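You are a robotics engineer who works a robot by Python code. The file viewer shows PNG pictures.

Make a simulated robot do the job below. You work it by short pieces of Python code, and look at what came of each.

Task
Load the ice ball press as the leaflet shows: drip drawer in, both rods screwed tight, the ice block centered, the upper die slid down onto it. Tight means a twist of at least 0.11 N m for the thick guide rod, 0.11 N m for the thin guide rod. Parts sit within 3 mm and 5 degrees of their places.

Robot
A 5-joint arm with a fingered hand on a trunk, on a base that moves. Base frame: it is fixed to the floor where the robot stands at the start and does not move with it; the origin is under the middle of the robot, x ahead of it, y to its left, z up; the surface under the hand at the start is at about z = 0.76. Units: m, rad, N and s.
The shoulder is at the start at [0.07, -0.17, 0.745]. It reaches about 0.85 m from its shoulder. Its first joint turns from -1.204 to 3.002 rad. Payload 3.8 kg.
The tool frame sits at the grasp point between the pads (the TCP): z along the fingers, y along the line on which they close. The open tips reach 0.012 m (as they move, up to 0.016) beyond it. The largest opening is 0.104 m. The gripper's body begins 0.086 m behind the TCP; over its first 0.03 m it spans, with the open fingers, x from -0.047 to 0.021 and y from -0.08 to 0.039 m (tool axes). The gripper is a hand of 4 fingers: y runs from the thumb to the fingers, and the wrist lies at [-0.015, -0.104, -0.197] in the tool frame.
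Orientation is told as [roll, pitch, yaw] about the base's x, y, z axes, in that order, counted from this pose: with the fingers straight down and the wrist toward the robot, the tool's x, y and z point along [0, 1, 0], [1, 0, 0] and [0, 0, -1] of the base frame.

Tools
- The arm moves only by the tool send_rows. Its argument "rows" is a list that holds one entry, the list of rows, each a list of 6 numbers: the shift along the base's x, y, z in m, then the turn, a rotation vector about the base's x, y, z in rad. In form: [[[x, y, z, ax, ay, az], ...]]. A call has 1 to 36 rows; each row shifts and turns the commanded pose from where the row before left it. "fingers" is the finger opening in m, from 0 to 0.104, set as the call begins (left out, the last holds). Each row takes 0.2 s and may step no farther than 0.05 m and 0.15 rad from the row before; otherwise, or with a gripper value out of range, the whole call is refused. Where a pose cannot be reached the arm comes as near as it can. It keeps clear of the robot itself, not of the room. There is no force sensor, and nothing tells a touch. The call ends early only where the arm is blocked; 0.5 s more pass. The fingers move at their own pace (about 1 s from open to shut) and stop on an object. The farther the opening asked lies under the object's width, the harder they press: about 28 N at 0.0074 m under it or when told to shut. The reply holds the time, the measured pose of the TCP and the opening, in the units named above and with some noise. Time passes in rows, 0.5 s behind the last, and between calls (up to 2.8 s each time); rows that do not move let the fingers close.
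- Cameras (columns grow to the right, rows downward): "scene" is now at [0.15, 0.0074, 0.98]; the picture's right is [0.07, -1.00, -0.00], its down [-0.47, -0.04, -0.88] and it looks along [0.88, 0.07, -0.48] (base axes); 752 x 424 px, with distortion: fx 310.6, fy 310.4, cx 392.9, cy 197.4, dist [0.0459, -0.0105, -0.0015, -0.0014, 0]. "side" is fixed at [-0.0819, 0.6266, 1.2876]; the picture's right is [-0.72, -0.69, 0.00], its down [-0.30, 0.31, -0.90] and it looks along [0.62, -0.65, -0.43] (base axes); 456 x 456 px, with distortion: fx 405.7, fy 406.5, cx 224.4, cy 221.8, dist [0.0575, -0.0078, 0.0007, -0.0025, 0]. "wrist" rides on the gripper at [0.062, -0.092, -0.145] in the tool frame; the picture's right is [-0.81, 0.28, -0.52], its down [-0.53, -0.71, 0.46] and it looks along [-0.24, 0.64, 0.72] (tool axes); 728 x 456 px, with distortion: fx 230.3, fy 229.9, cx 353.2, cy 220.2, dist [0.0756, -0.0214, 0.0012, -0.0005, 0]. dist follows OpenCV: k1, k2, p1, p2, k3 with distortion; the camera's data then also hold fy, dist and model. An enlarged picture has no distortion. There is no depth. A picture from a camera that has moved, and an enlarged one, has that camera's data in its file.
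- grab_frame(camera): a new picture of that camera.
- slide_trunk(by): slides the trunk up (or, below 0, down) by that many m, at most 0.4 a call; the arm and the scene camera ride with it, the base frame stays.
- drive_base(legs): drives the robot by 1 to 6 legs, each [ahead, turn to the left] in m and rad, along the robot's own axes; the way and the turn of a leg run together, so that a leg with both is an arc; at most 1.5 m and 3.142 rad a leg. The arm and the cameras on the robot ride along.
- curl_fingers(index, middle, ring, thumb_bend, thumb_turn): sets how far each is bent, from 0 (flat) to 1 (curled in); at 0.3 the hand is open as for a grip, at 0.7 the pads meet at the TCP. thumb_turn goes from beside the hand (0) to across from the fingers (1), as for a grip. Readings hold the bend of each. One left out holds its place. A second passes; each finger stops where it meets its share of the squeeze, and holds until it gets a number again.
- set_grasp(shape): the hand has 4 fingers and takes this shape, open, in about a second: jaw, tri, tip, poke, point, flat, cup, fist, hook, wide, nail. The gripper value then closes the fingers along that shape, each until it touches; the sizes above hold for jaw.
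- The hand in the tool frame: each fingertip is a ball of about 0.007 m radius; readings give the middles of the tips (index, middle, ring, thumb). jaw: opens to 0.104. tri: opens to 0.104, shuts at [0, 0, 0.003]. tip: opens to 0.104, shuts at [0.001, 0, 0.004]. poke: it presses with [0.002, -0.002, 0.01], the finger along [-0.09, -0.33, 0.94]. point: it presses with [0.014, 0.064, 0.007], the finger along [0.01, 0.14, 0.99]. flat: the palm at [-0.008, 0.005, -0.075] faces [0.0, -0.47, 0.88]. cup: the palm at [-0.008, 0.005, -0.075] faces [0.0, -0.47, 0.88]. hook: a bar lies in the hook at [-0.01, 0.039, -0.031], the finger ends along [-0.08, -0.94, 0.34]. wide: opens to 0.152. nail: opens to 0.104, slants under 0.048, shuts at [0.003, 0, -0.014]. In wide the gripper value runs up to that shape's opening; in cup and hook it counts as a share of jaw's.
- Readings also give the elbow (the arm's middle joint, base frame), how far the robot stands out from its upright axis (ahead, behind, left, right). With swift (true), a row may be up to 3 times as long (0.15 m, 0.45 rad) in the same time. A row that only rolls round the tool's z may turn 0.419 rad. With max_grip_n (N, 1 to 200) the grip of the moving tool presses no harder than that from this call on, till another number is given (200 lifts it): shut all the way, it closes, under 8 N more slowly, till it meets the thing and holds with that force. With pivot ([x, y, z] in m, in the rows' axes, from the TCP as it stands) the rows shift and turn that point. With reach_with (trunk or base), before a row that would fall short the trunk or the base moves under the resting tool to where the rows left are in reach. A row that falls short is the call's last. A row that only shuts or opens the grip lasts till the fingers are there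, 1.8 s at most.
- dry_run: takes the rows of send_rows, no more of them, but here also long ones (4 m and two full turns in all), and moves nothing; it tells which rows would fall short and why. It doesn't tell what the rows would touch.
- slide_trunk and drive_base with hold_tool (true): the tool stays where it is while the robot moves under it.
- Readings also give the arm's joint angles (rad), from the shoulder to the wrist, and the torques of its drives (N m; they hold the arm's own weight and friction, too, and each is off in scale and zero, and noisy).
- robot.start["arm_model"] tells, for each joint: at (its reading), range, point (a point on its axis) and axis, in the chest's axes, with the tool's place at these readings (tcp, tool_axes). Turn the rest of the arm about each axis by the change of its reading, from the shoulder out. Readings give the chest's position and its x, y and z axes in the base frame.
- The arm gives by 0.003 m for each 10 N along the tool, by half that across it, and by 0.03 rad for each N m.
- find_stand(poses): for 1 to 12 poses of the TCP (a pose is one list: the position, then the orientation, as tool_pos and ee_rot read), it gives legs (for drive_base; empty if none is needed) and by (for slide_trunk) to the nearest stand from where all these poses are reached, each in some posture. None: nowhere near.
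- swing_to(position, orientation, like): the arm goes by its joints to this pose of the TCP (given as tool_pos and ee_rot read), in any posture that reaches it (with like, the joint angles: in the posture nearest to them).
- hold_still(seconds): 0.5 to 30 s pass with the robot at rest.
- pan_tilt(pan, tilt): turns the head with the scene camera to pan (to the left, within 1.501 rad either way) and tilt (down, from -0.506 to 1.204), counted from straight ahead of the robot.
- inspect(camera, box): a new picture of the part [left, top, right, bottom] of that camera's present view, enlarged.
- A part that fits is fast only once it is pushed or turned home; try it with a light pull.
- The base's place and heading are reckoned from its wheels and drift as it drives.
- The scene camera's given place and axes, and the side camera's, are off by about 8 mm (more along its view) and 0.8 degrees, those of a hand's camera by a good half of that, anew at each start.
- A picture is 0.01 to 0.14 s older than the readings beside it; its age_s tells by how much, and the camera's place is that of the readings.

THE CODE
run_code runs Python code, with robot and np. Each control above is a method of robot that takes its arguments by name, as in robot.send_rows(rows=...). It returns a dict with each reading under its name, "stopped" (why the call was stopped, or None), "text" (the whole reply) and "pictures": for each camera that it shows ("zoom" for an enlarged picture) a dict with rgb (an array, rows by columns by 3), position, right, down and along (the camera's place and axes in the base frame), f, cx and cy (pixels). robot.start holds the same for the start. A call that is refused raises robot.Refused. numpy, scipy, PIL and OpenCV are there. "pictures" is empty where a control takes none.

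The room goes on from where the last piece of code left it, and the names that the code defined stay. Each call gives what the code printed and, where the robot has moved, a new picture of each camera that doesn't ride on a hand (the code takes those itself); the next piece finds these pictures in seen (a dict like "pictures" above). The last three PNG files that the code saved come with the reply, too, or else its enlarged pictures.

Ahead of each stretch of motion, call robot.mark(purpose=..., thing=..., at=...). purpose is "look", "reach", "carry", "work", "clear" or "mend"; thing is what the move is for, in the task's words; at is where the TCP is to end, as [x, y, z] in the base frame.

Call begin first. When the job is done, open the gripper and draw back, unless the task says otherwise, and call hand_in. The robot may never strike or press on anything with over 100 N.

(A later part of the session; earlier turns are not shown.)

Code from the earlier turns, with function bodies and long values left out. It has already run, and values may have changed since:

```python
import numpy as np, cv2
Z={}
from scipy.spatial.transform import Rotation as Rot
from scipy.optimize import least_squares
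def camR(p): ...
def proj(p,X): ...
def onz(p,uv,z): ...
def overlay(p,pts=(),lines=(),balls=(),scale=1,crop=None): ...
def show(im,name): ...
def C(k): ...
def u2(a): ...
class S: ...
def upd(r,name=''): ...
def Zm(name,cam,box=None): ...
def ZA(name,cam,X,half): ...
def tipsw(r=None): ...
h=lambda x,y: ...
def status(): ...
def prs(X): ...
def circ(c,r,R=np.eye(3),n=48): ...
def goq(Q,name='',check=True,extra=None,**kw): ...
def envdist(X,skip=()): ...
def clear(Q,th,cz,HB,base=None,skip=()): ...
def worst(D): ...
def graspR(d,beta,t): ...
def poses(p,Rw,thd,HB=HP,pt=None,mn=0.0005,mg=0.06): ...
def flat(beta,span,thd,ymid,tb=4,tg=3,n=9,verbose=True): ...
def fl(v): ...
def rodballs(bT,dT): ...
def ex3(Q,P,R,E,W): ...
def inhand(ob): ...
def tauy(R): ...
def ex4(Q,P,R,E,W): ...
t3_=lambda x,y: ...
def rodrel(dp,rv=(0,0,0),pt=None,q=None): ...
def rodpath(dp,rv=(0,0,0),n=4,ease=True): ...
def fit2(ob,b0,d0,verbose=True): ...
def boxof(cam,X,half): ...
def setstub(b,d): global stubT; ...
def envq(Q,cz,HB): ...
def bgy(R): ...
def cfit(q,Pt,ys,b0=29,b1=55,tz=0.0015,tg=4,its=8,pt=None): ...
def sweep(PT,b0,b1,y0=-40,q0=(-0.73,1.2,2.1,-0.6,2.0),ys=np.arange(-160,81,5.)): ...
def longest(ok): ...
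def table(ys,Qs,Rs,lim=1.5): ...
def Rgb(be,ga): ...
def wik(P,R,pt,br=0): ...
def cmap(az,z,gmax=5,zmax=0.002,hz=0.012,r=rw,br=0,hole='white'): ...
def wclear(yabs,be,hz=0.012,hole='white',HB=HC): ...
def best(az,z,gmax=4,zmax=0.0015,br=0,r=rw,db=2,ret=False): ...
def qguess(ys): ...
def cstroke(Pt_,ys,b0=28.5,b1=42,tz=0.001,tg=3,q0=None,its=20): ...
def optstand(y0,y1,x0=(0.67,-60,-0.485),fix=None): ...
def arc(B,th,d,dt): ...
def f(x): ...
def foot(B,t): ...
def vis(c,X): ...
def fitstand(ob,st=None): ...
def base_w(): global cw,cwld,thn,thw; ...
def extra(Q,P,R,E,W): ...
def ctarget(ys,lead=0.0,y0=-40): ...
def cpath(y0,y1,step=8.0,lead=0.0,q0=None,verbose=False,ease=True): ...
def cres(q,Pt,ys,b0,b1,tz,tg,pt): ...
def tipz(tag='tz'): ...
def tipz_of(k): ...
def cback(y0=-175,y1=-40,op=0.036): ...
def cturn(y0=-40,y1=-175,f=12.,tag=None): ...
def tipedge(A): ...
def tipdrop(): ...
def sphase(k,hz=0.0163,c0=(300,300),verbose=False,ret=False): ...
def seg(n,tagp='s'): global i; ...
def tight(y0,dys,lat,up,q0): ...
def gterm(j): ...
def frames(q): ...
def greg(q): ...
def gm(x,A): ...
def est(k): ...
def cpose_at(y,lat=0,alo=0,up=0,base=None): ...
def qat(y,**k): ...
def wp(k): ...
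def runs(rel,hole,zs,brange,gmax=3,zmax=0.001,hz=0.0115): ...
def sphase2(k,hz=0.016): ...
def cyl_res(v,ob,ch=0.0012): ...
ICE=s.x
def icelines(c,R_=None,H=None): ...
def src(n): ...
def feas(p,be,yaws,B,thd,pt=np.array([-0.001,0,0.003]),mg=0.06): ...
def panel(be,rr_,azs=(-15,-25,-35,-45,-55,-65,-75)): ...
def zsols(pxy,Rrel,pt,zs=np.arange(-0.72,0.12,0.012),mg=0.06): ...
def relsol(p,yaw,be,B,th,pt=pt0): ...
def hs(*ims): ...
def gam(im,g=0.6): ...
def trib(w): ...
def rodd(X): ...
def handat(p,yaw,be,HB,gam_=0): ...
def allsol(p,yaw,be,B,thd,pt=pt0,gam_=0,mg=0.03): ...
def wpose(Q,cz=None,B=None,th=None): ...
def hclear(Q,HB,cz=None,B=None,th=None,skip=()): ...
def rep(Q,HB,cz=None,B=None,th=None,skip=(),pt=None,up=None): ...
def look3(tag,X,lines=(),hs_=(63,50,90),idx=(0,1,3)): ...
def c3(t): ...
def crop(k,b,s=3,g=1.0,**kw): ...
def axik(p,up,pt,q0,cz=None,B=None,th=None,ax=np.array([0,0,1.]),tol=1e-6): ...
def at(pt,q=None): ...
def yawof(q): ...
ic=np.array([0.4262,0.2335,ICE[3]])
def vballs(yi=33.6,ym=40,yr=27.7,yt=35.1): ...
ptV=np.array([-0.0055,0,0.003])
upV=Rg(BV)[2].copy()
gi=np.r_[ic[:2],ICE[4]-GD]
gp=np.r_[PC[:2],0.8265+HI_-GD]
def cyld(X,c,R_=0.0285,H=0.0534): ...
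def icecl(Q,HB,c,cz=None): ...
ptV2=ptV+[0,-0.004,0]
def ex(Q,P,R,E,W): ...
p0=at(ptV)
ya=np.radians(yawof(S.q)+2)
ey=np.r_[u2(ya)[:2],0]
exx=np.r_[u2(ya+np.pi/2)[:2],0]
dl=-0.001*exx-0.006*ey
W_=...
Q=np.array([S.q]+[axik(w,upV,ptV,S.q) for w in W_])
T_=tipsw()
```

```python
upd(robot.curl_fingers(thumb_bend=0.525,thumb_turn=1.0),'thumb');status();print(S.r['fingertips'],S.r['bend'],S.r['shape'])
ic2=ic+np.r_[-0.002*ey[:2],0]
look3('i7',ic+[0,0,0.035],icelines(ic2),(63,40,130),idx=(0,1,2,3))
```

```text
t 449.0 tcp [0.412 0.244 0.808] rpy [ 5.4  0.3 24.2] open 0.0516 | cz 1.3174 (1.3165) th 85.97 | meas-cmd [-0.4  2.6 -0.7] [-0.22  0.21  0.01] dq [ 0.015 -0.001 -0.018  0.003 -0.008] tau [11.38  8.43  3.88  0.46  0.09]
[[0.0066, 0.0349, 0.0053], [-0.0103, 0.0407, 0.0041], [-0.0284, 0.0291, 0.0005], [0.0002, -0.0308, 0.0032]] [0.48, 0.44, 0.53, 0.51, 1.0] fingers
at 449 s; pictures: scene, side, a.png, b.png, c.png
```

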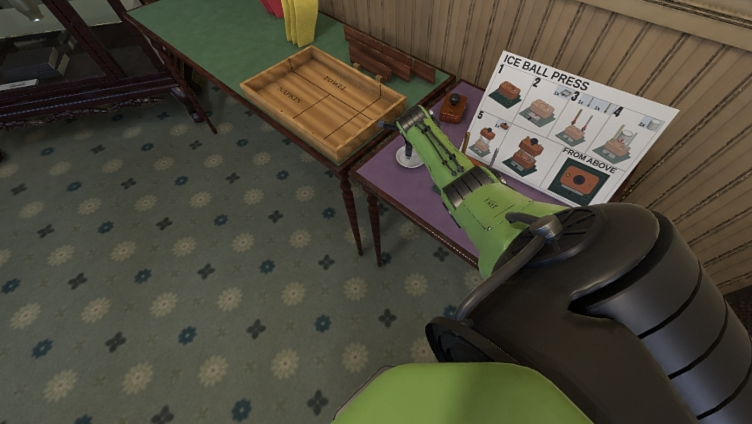

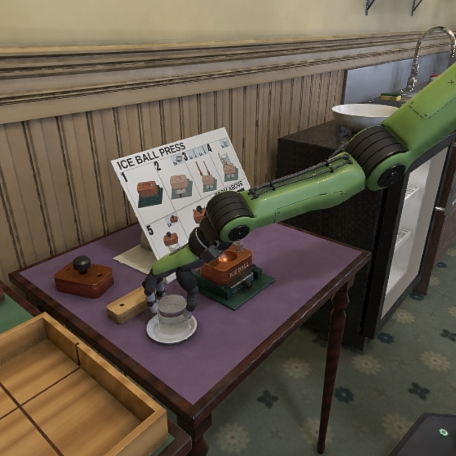

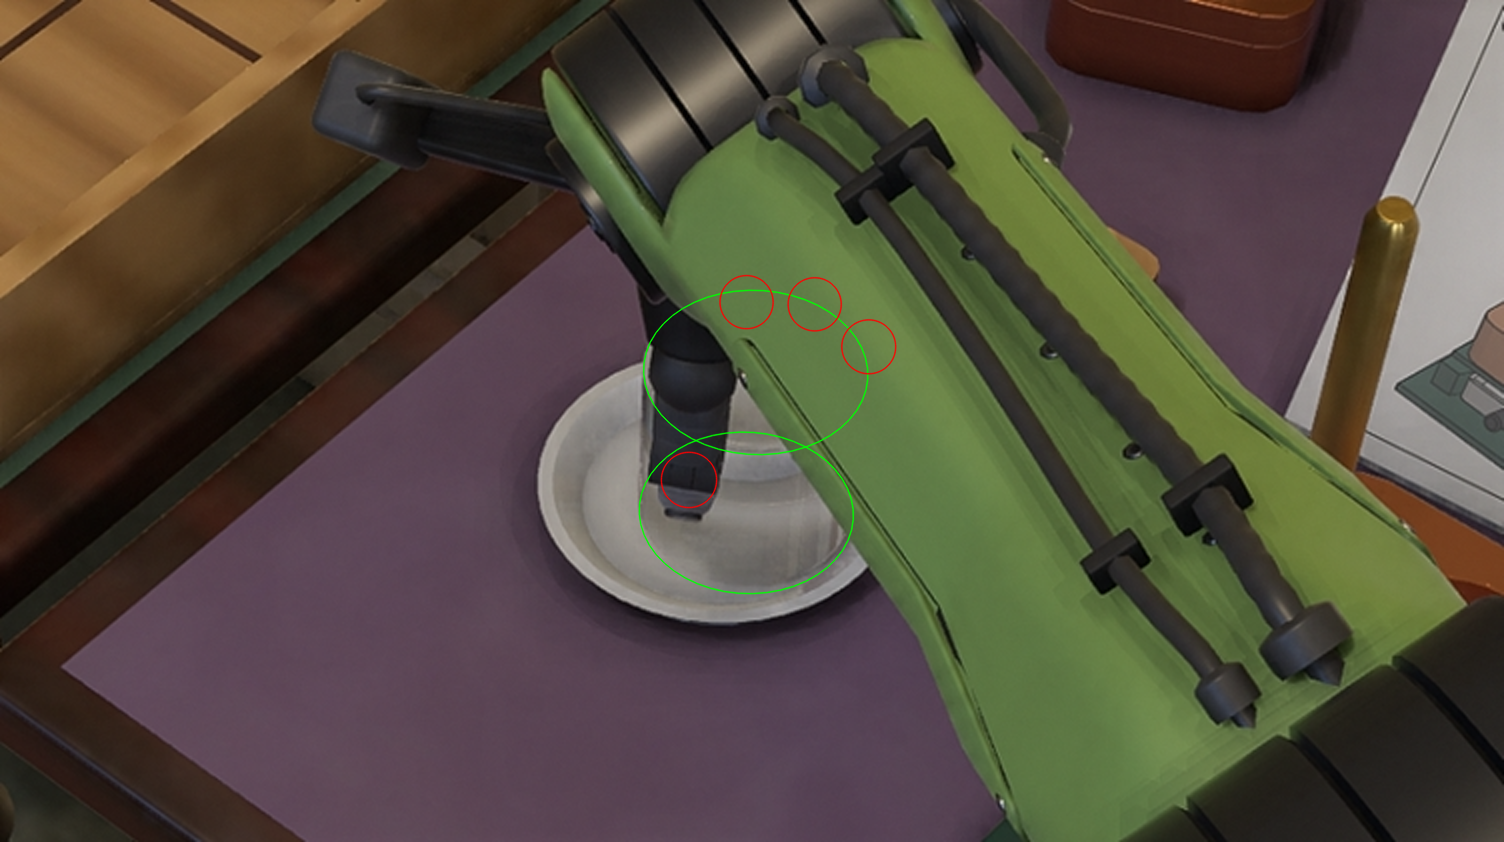

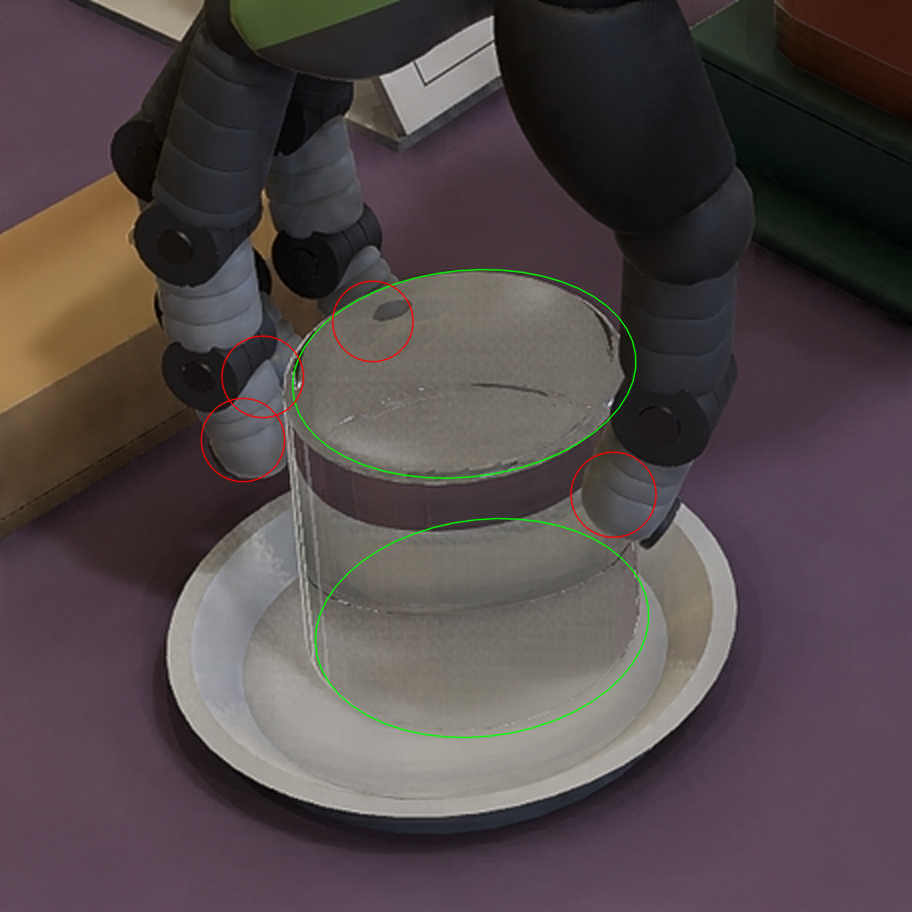

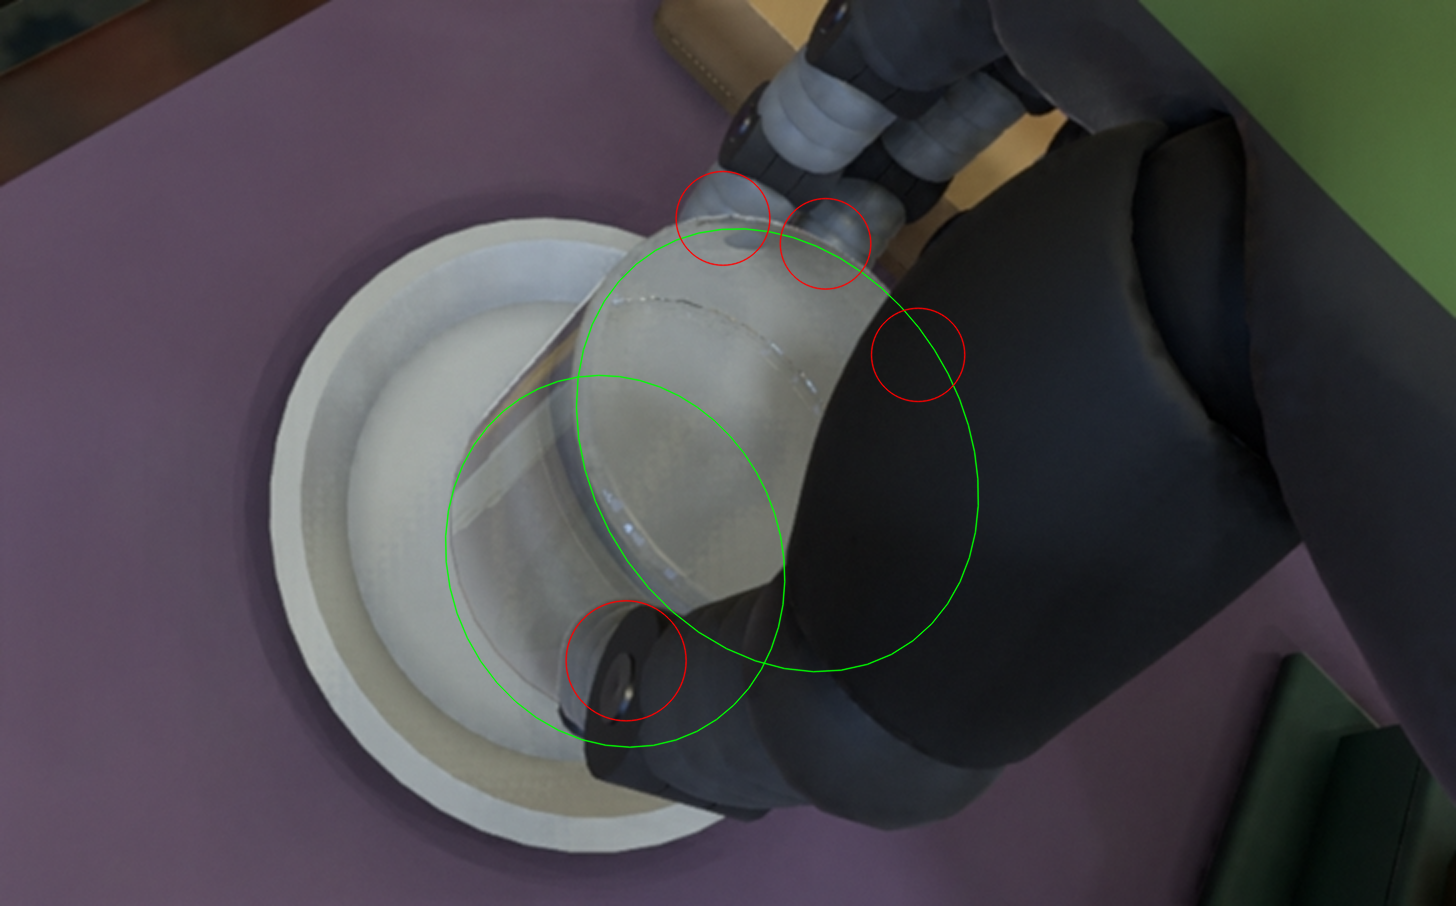

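```python
robot.mark(purpose='carry',thing='ice block',at=[round(float(v),3) for v in gp+[0.001,0.005,0.003]])
p0=at(ptV)
Q=np.array([S.q]+[axik(p0+[0,0,d],upV,ptV,S.q) for d in(0.002,0.005,0.008,0.010)])
goq(Q,'lift ice');print(S.r['fingertips'],S.r['bend'])
bw=boxof('wrist',ic+[0,0,0.035],130)
look3('i8',ic+[0,0,0.035],icelines(ic+[0,0,0.01]),(63,40,130),idx=(0,1,2,3))
```

```text
t 450.2 tcp [0.41  0.244 0.819] rpy [ 5.4  0.3 23.3] open 0.0491 | cz 1.3174 (1.3165) th 85.97 | meas-cmd [-1.8  2.7 -0.1] [-0.22  0.22  0.03] dq [ 0.012 -0.001 -0.017  0.003 -0.008] tau [11.84  7.98  3.35  0.31  0.14]
[[0.0049, 0.0318, 0.003], [-0.0103, 0.0407, 0.0041], [-0.0288, 0.029, 0.0003], [0.0016, -0.0325, 0.0028]] [0.51, 0.44, 0.53, 0.51, 1.0]
at 450 s; pictures: scene, side, a.png, b.png, c.png
```

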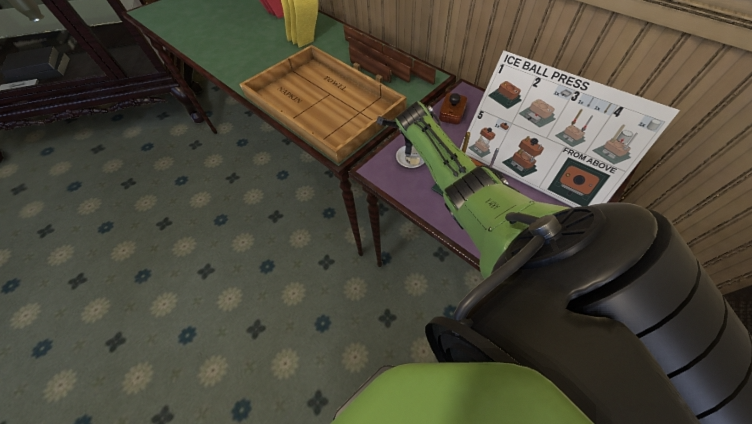

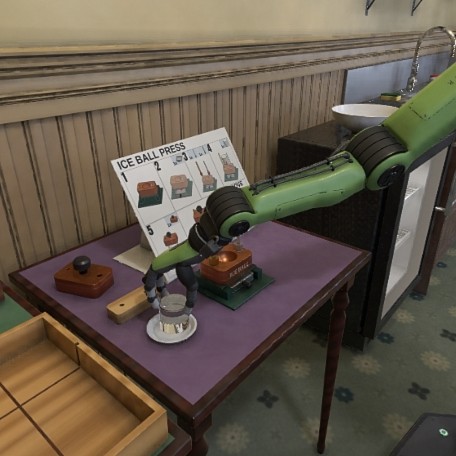

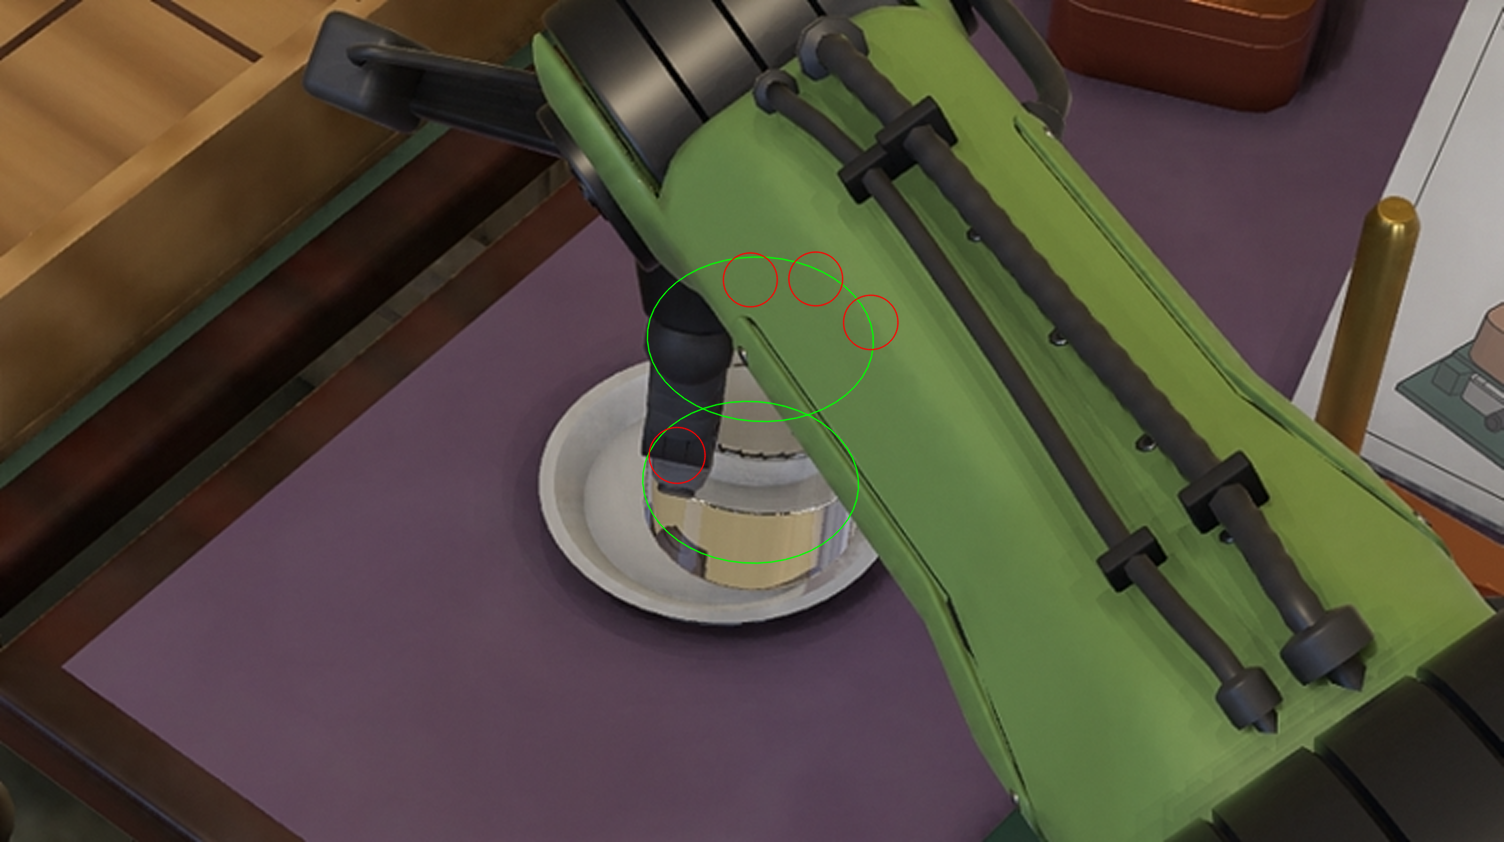

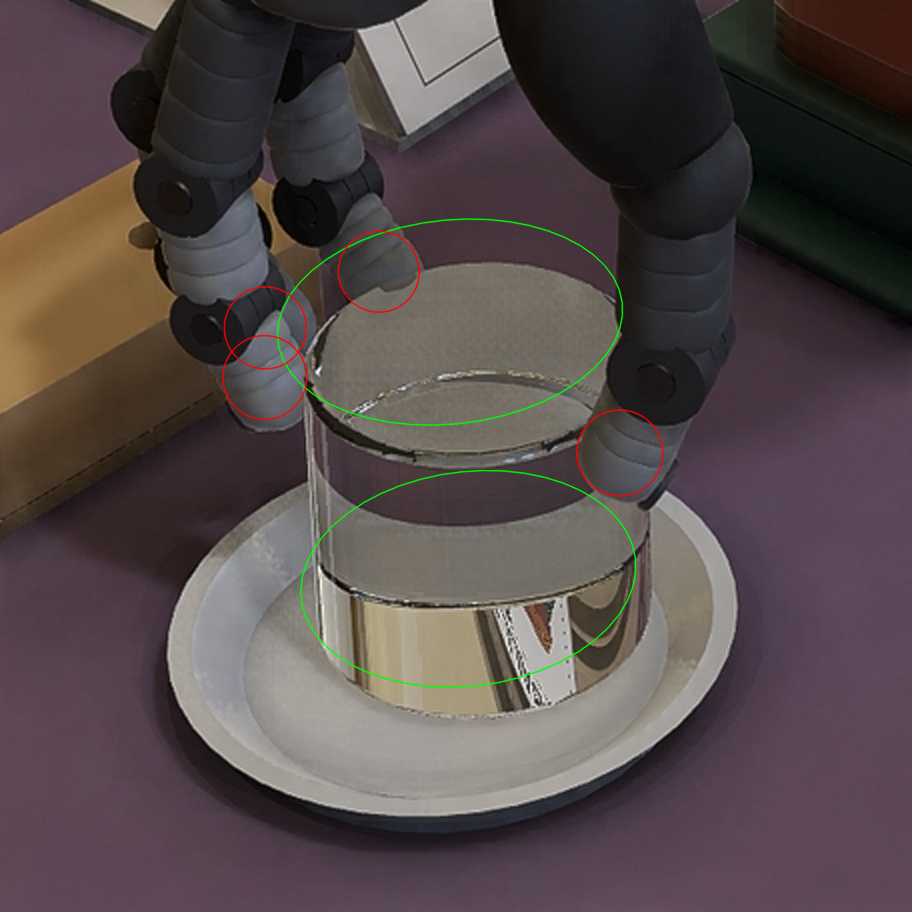

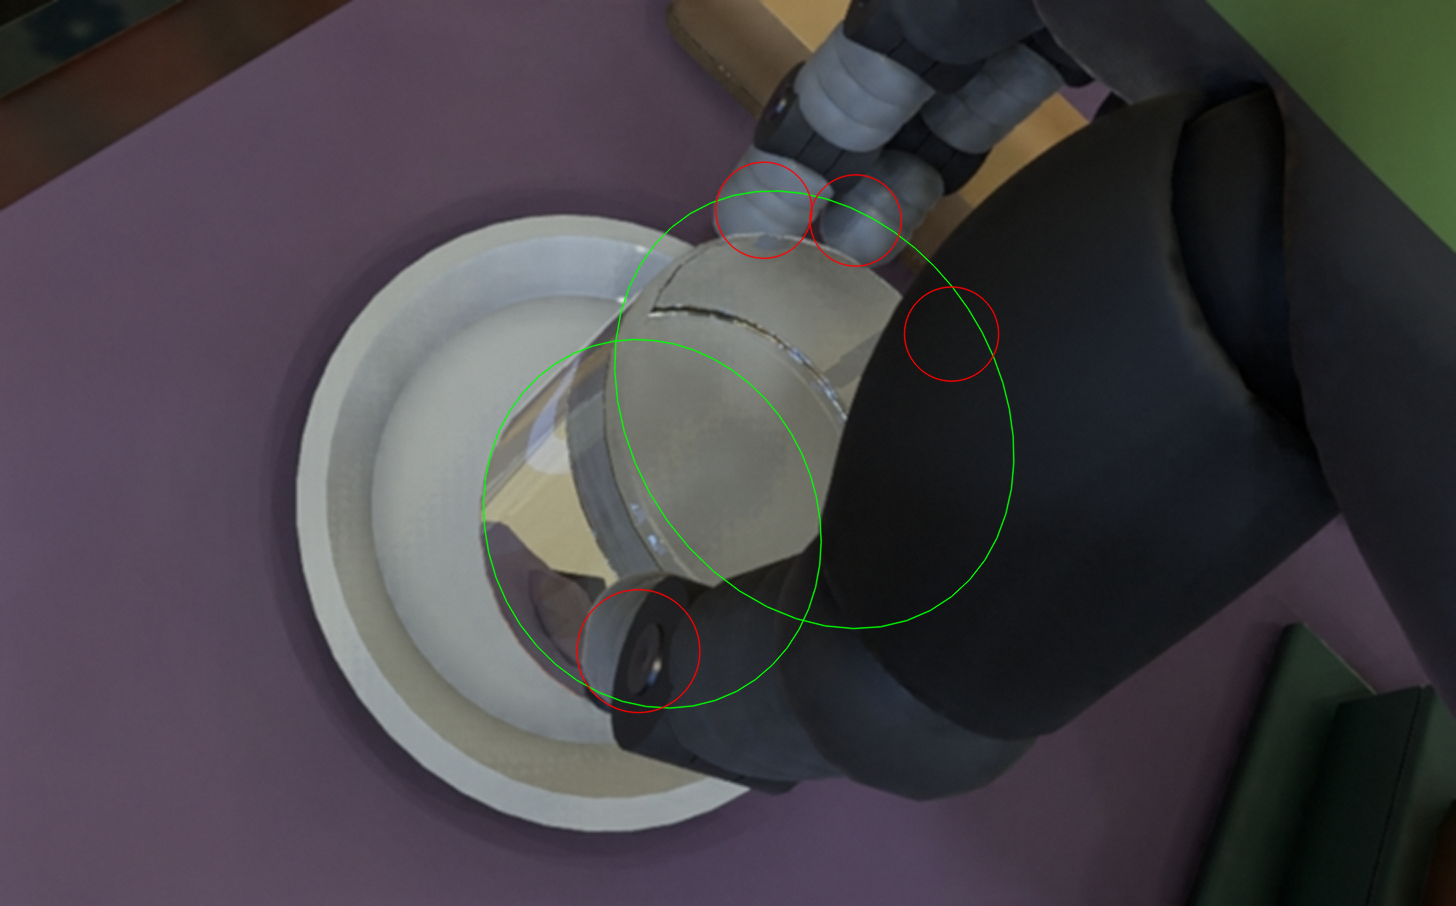

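```python
bs=boxof('side',ic+[0,0,0.035],40);Zm('j0_sd','side',bs);Zm('j0_w','wrist',bw)
print(Z['j0_sd'].get('age_s'),Z['i8_sd'].get('age_s'),Z['i8_w'].get('age_s'),Z['i8_sc'].get('age_s'))
upd(robot.hold_still(seconds=0.5),'still');status();print(S.r['fingertips'],S.r['bend'])
Zm('j1_sd','side',bs);Zm('j1_w','wrist',bw)
show(hs(crop('j0_sd',(50,90,390,420),2),crop('j1_sd',(50,90,390,420),2)),'a.png')
show(hs(crop('j0_w',(130,40,490,440),2),crop('j1_w',(130,40,490,440),2)),'b.png')
```

```text
0.052 0.052 0.044 0.045
t 450.7 tcp [0.41  0.244 0.818] rpy [ 5.5  0.3 23.3] open 0.049 | cz 1.3174 (1.3165) th 85.97 | meas-cmd [-2.   2.9 -0.3] [-0.11  0.26  0.03] dq [ 0.013 -0.003 -0.019  0.003 -0.006] tau [11.8   7.88  3.47  0.41  0.07]
[[0.0049, 0.0318, 0.003], [-0.0103, 0.0407, 0.0041], [-0.0288, 0.029, 0.0003], [0.0016, -0.0325, 0.0028]] [0.51, 0.44, 0.54, 0.51, 1.0]
at 451 s; pictures: scene, side, a.png, b.png
```

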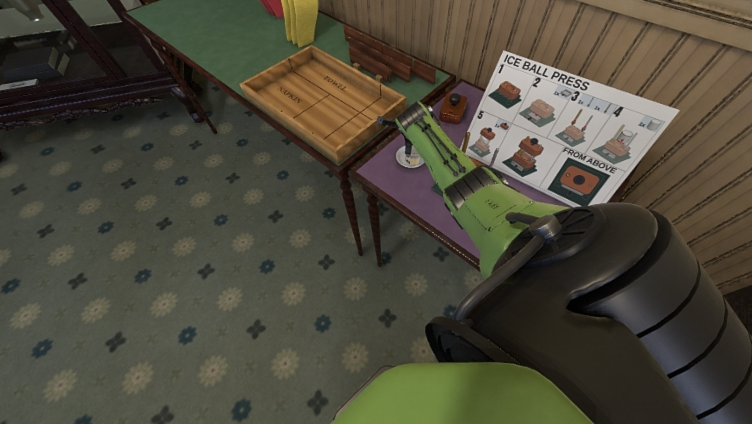

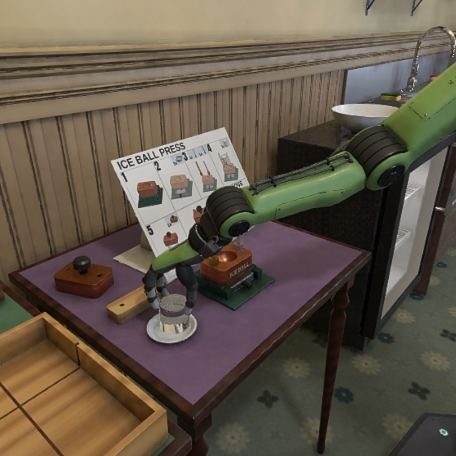

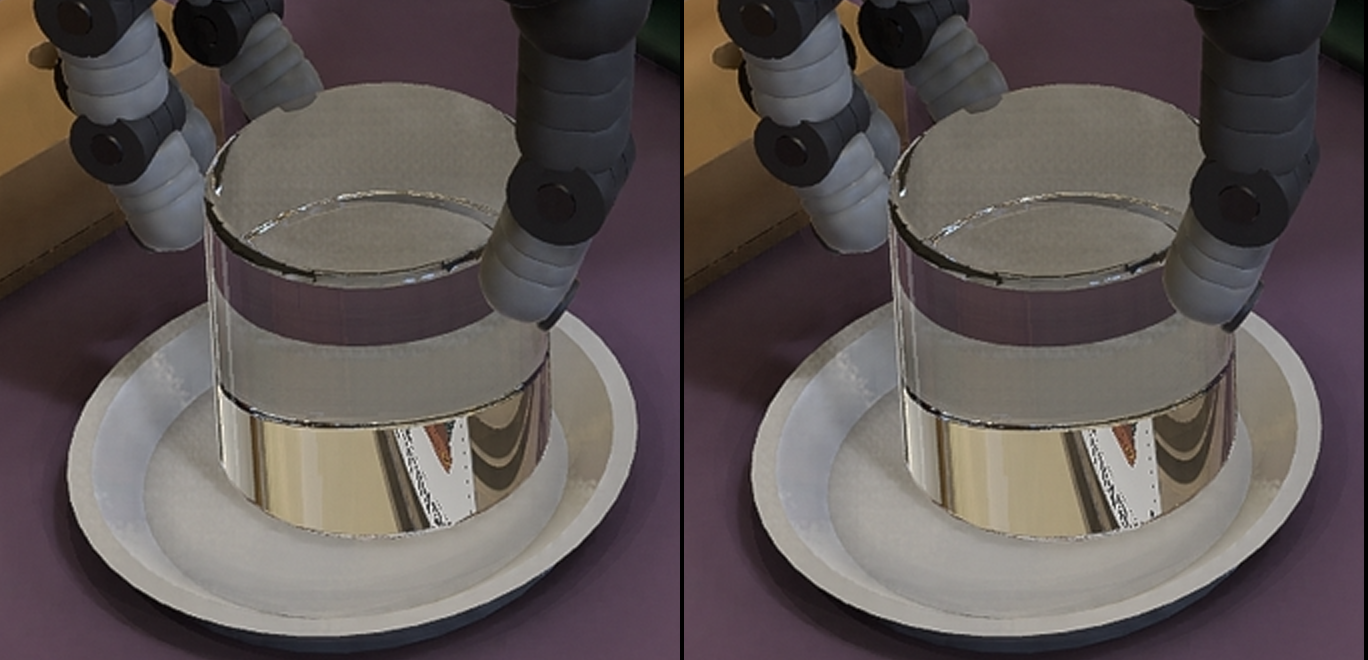

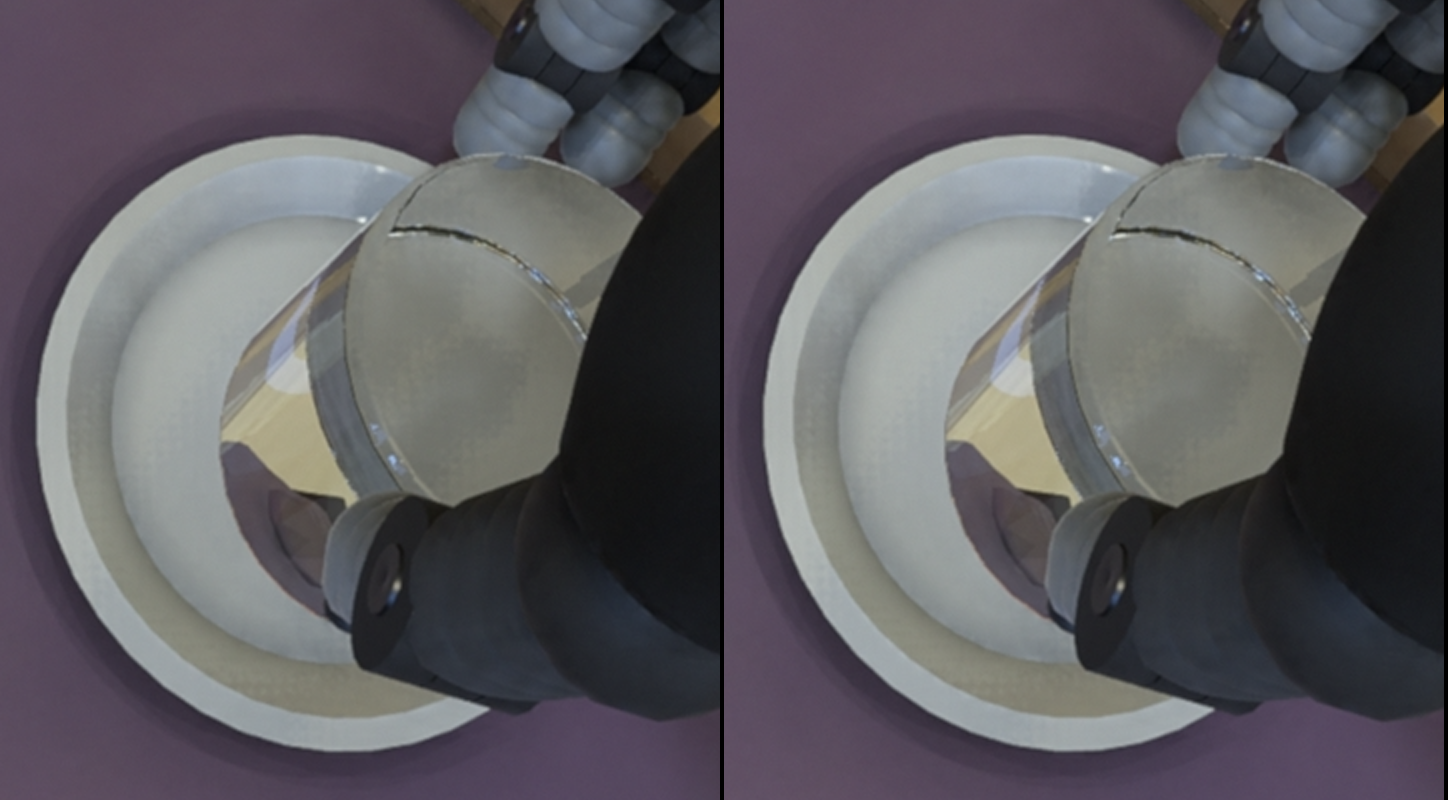

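```python
ZA('j1_sc','scene',ic+[0,0,0.02],32);ZA('j1_sd2','side',ic+[0,0,0.02],38)
def grid(im,step=100):
    im=im.copy()
    for x in range(0,im.shape[1],step):
        for y in range(0,im.shape[0],step):cv2.drawMarker(im,(x,y),(0,255,0),cv2.MARKER_CROSS,5,1)
    return im
show(overlay(C('j1_sd2'),scale=3),'a.png');show(overlay(C('j1_sc'),scale=2),'b.png');show(overlay(C('j1_w'),scale=2),'c.png')
```

```text
at 451 s; pictures: a.png, b.png, c.png
```

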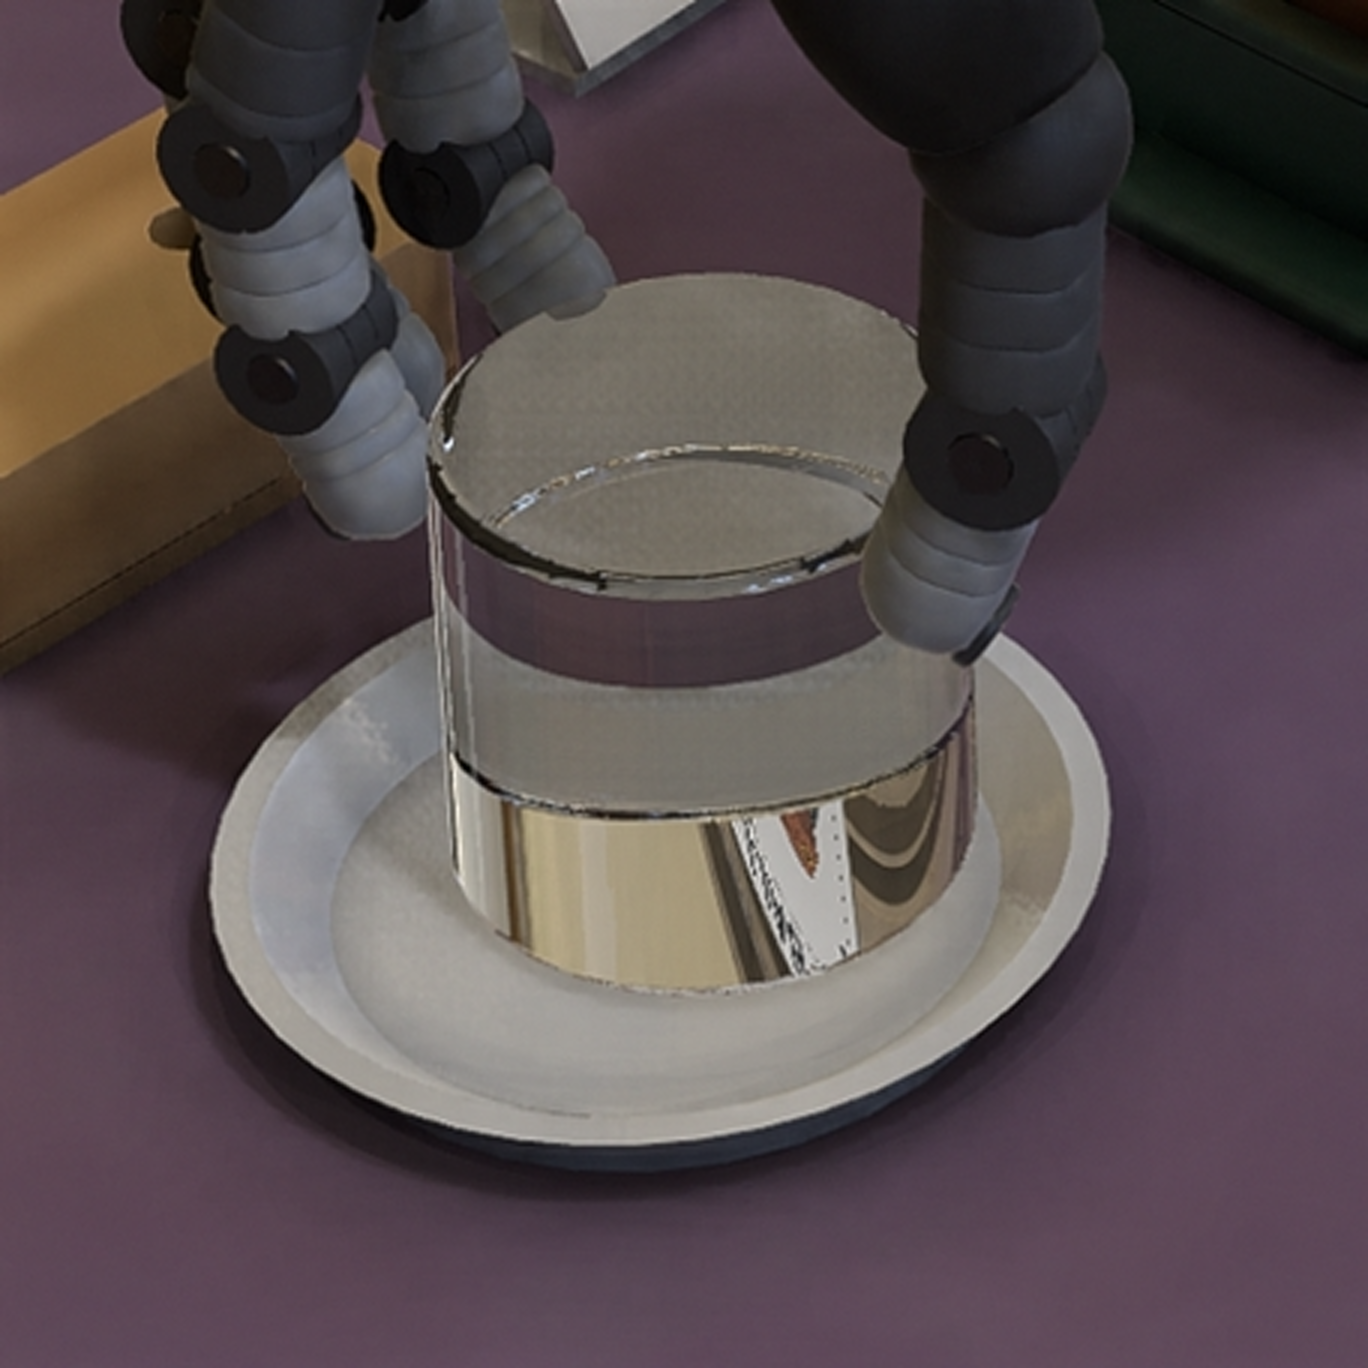

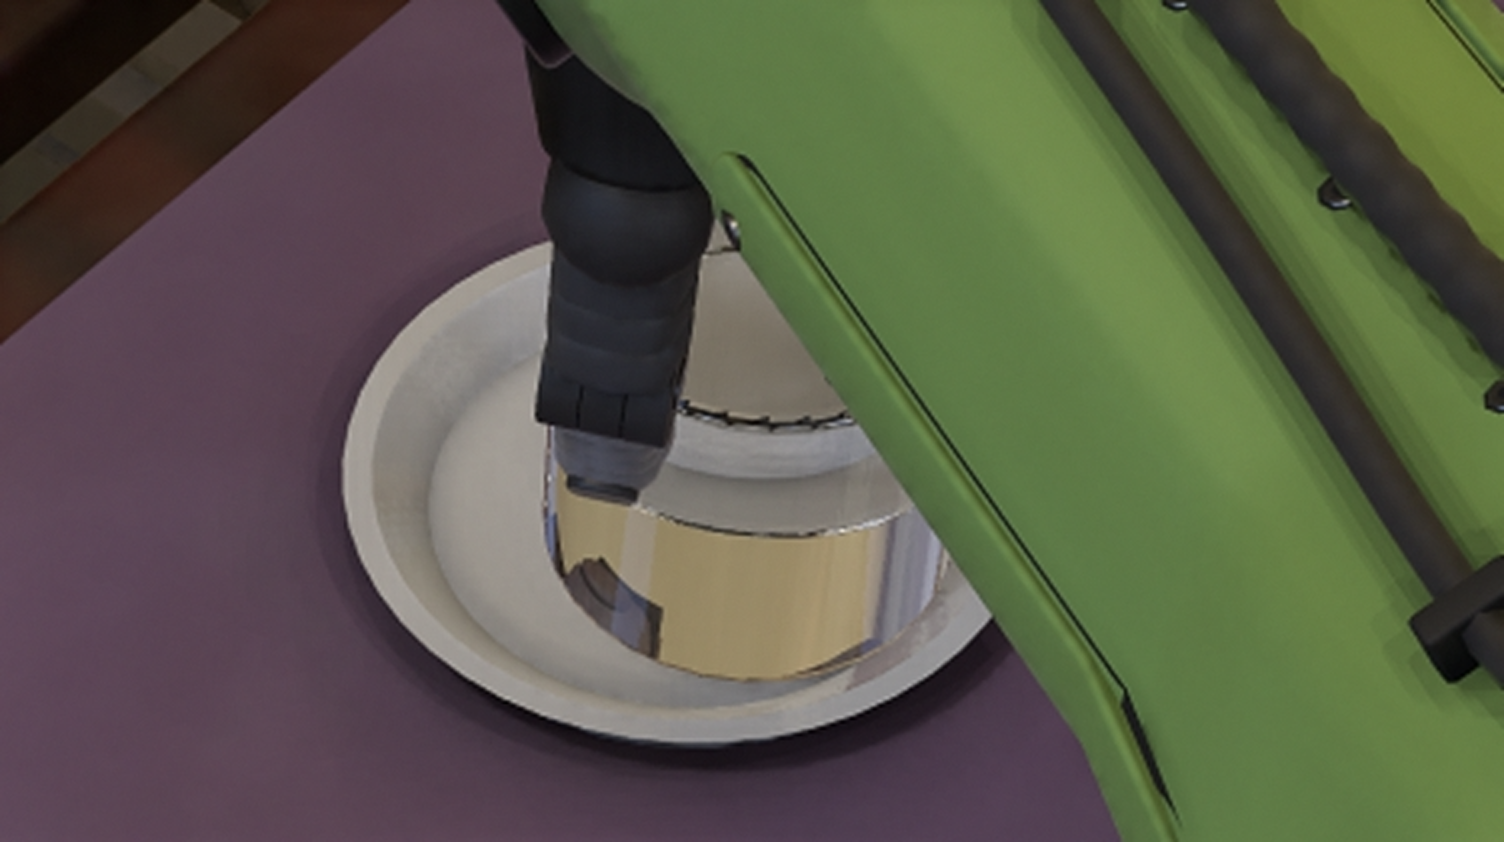

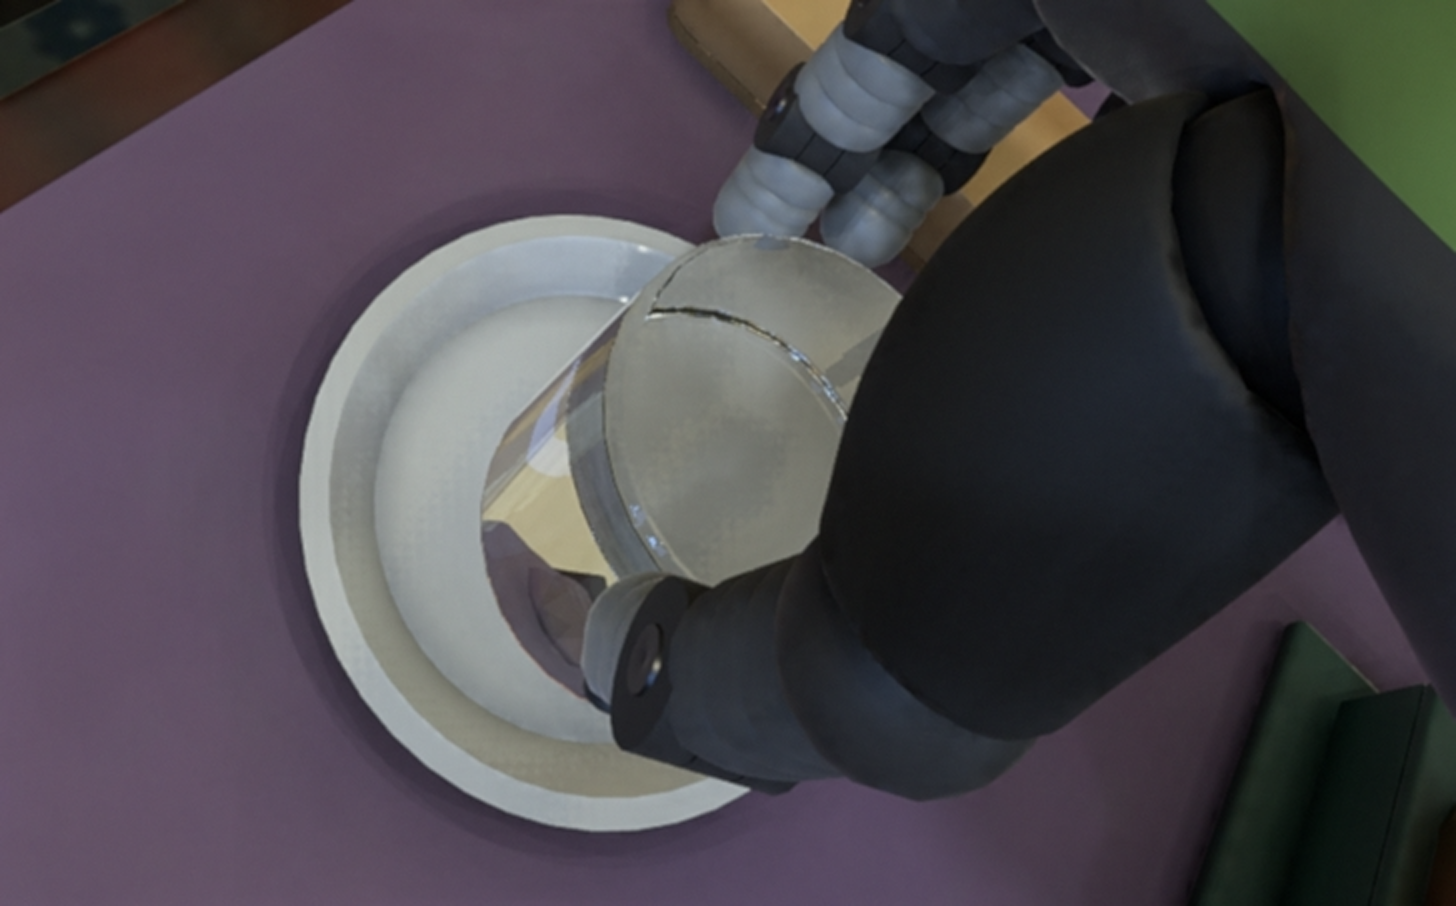

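```python
def hullres(p,Xs,uvs):
    U=proj(p,Xs).astype(np.float32);hull=cv2.convexHull(U);mm=1000*((Xs.mean(0)-p['position'])@camR(p)[:,2])/p['f']
    return np.array([cv2.pointPolygonTest(hull,(float(u),float(v)),True) for u,v in uvs])*mm
def icepts(v,R_=0.0285,H=0.0534,ch=0.0015):
    Rm=Rot.from_rotvec([v[3],v[4],0]).as_matrix();c=np.array(v[:3])
    return np.vstack([circ([0,0,z],r,n=120) for z,r in((0,R_-ch),(ch,R_),(H-ch,R_),(H,R_-ch))])@Rm.T+c
def fitice(obs,v0,fix=(),**kw):
    fr=[i for i in range(5) if i not in fix];v0=np.array(v0,float);cams=[(C(k),uv) for k,uv in obs]
    def f(x):
        v=v0.copy();v[fr]=x;X=icepts(v,**kw);return np.concatenate([hullres(p,X,uv) for p,uv in cams])
    s=least_squares(f,v0[fr],x_scale=np.array([1e-3,1e-3,1e-3,0.02,0.02])[fr],diff_step=None,jac=lambda x:np.stack([(f(x+d)-f(x-d))/(2*abs(d).sum()) for d in np.diag(np.array([1e-4,1e-4,1e-4,2e-3,2e-3])[fr])],1),loss='soft_l1',f_scale=0.3)
    v=v0.copy();v[fr]=s.x;sd=np.sqrt(np.diag(np.linalg.inv(s.jac.T@s.jac)))*0.2
    print('ice',(v[:3]*1e3).round(2),'tilt',np.degrees(v[3:]).round(2),'rms %.2f'%s.fun.std(),'sd',(sd*np.array([1e3,1e3,1e3,57,57])[fr]).round(2));return v
o_sd=[t3_(*u) for u in[(428,460),(437,600),(446,750),(453,860),(470,905),(520,950),(600,985),(700,995),(800,978),(880,945),(940,895),(972,840),(977,780),(975,700),(450,385),(490,345),(650,277),(720,271),(800,279),(870,303),(910,327)]]
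o_sc=[h(*u) for u in[(545,460),(543,510),(550,565),(590,620),(660,662),(760,681),(850,665),(910,630),(945,580)]]
o_w=[h(*u) for u in[(625,308),(560,371),(510,425),(488,470),(481,530),(497,590),(540,655),(580,694),(680,258),(720,238),(770,234),(830,250),(890,287)]]
v=fitice([('j1_sd2',o_sd),('j1_sc',o_sc)],np.r_[ic,0,0])
v=fitice([('j1_sd2',o_sd),('j1_sc',o_sc),('j1_w',o_w)],np.r_[ic,0,0])
def fitcirc(obs,v0,fixz=False):
    cams=[(C(k),uv) for k,uv in obs]
    def f(v):return np.concatenate([[(np.linalg.norm(onz(p,u,v0[2] if fixz else v[2])[:2]-v[:2])-v[3])*1e3 for u in uv] for p,uv in cams])
    s=least_squares(f,v0,x_scale=1e-3);print('circle',(s.x*1e3).round(2),'rms %.2f'%s.fun.std());return s.x
fitcirc([('j1_sd2',[t3_(*u) for u in[(210,890),(230,795),(300,700),(400,633),(1060,690),(1100,760),(1111,830),(1085,925),(1000,1020),(850,1110),(640,1143),(450,1110),(300,1030),(230,950)]]),('j1_sc',[h(*u) for u in[(342,475),(375,365),(450,287),(540,244),(365,560),(450,660),(580,725),(700,743),(850,715),(960,650)]])],np.array([0.4225,0.2405,0.772,0.048]))
fitcirc([('j1_sd2',[t3_(*u) for u in[(249,900),(270,795),(330,715),(410,660),(1040,725),(1073,830),(1045,925),(950,1025),(800,1095),(600,1117),(450,1085),(310,1000)]]),('j1_sc',[h(*u) for u in[(371,480),(400,375),(470,305),(540,272),(400,565),(480,650),(600,700),(700,712),(850,690)]])],np.array([0.4225,0.2405,0.772,0.044]))
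fitcirc([('j1_sd2',[t3_(*u) for u in[(330,920),(350,840),(400,785),(1000,860),(985,790),(370,1030),(975,950),(900,1035)]]),('j1_sc',[h(*u) for u in[(429,505),(450,425),(500,378),(445,570),(490,635)]])],np.array([0.4225,0.2405,0.764,0.036]))
T_=tipsw();print('tips',(T_*1e3).round(1))
```

```text
ice [424.63 231.33 764.95] tilt [ 1.22 -0.67] rms 0.16 sd [0.16 0.13 0.17 0.46 0.58]
ice [424.89 231.19 765.15] tilt [ 0.33 -1.18] rms 0.93 sd [0.18 0.12 0.15 0.32 0.55]
circle [421.68 240.15 771.3   47.73] rms 0.64
circle [421.74 240.45 770.97  43.49] rms 0.67
circle [422.16 240.29 763.66  35.98] rms 0.36
tips [[448.3 256.1 815.7]
 [462.2 245.5 813.1]
 [458.4 223.7 815.2]
 [390.  228.9 815.9]]
at 451 s; pictures: none, as the robot has not moved
```

```python
robot.mark(purpose='mend',thing='ice block',at=[0.425,0.243,0.804])
p0=at(ptV)
W_=[p0+[0,0.0012,-0.002],p0+[0,0.0028,-0.006],p0+[0,0.004,-0.011],p0+[0,0.0045,-0.015]]
Q=np.array([S.q]+[axik(w,upV,ptV,S.q) for w in W_])
goq(Q,'deeper');print(S.r['fingertips'],S.r['bend'])
def inhand(t=None):
    t=np.array(S.r['fingertips'] if t is None else t)[[0,2,3]]*1e3;A=2*(t[1:,:2]-t[0,:2]);bb=(t[1:,:2]**2).sum(1)-(t[0,:2]**2).sum();c=np.linalg.solve(A,bb)
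    print('  seat',c.round(1),'radius %.1f'%np.linalg.norm(t[0,:2]-c),'tips',t.round(1).tolist(),S.r['bend'])
inhand()
def pair(a,b):
    Zm(b+'_sd','side',bs);Zm(b+'_w','wrist',bw)
    show(hs(crop(a+'_sd',(40,60,410,430),2),crop(b+'_sd',(40,60,410,430),2)),'a.png')
    show(hs(crop(a+'_w',(130,20,520,440),2),crop(b+'_w',(130,20,520,440),2)),'b.png')
pair('j1','j2')
```

```text
t 451.9 tcp [0.412 0.249 0.803] rpy [ 5.6  0.2 25.4] open 0.0548 | cz 1.3174 (1.3165) th 85.97 | meas-cmd [ 0.4  3.1 -1.1] [-0.05  0.23  0.01] dq [ 0.02  -0.002 -0.028  0.006 -0.007] tau [11.67  7.97  4.14  0.42  0.13]
[[0.0071, 0.0388, 0.0037], [-0.0103, 0.0407, 0.0041], [-0.0253, 0.0276, -0.0009], [-0.0015, -0.0308, 0.0032]] [0.46, 0.44, 0.54, 0.52, 1.0]
  seat [0.9 4.2] radius 35.1 tips [[7.1, 38.8, 3.7], [-25.3, 27.6, -0.9], [-1.5, -30.8, 3.2]] [0.46, 0.44, 0.54, 0.52, 1.0]
at 452 s; pictures: scene, side, a.png, b.png
```

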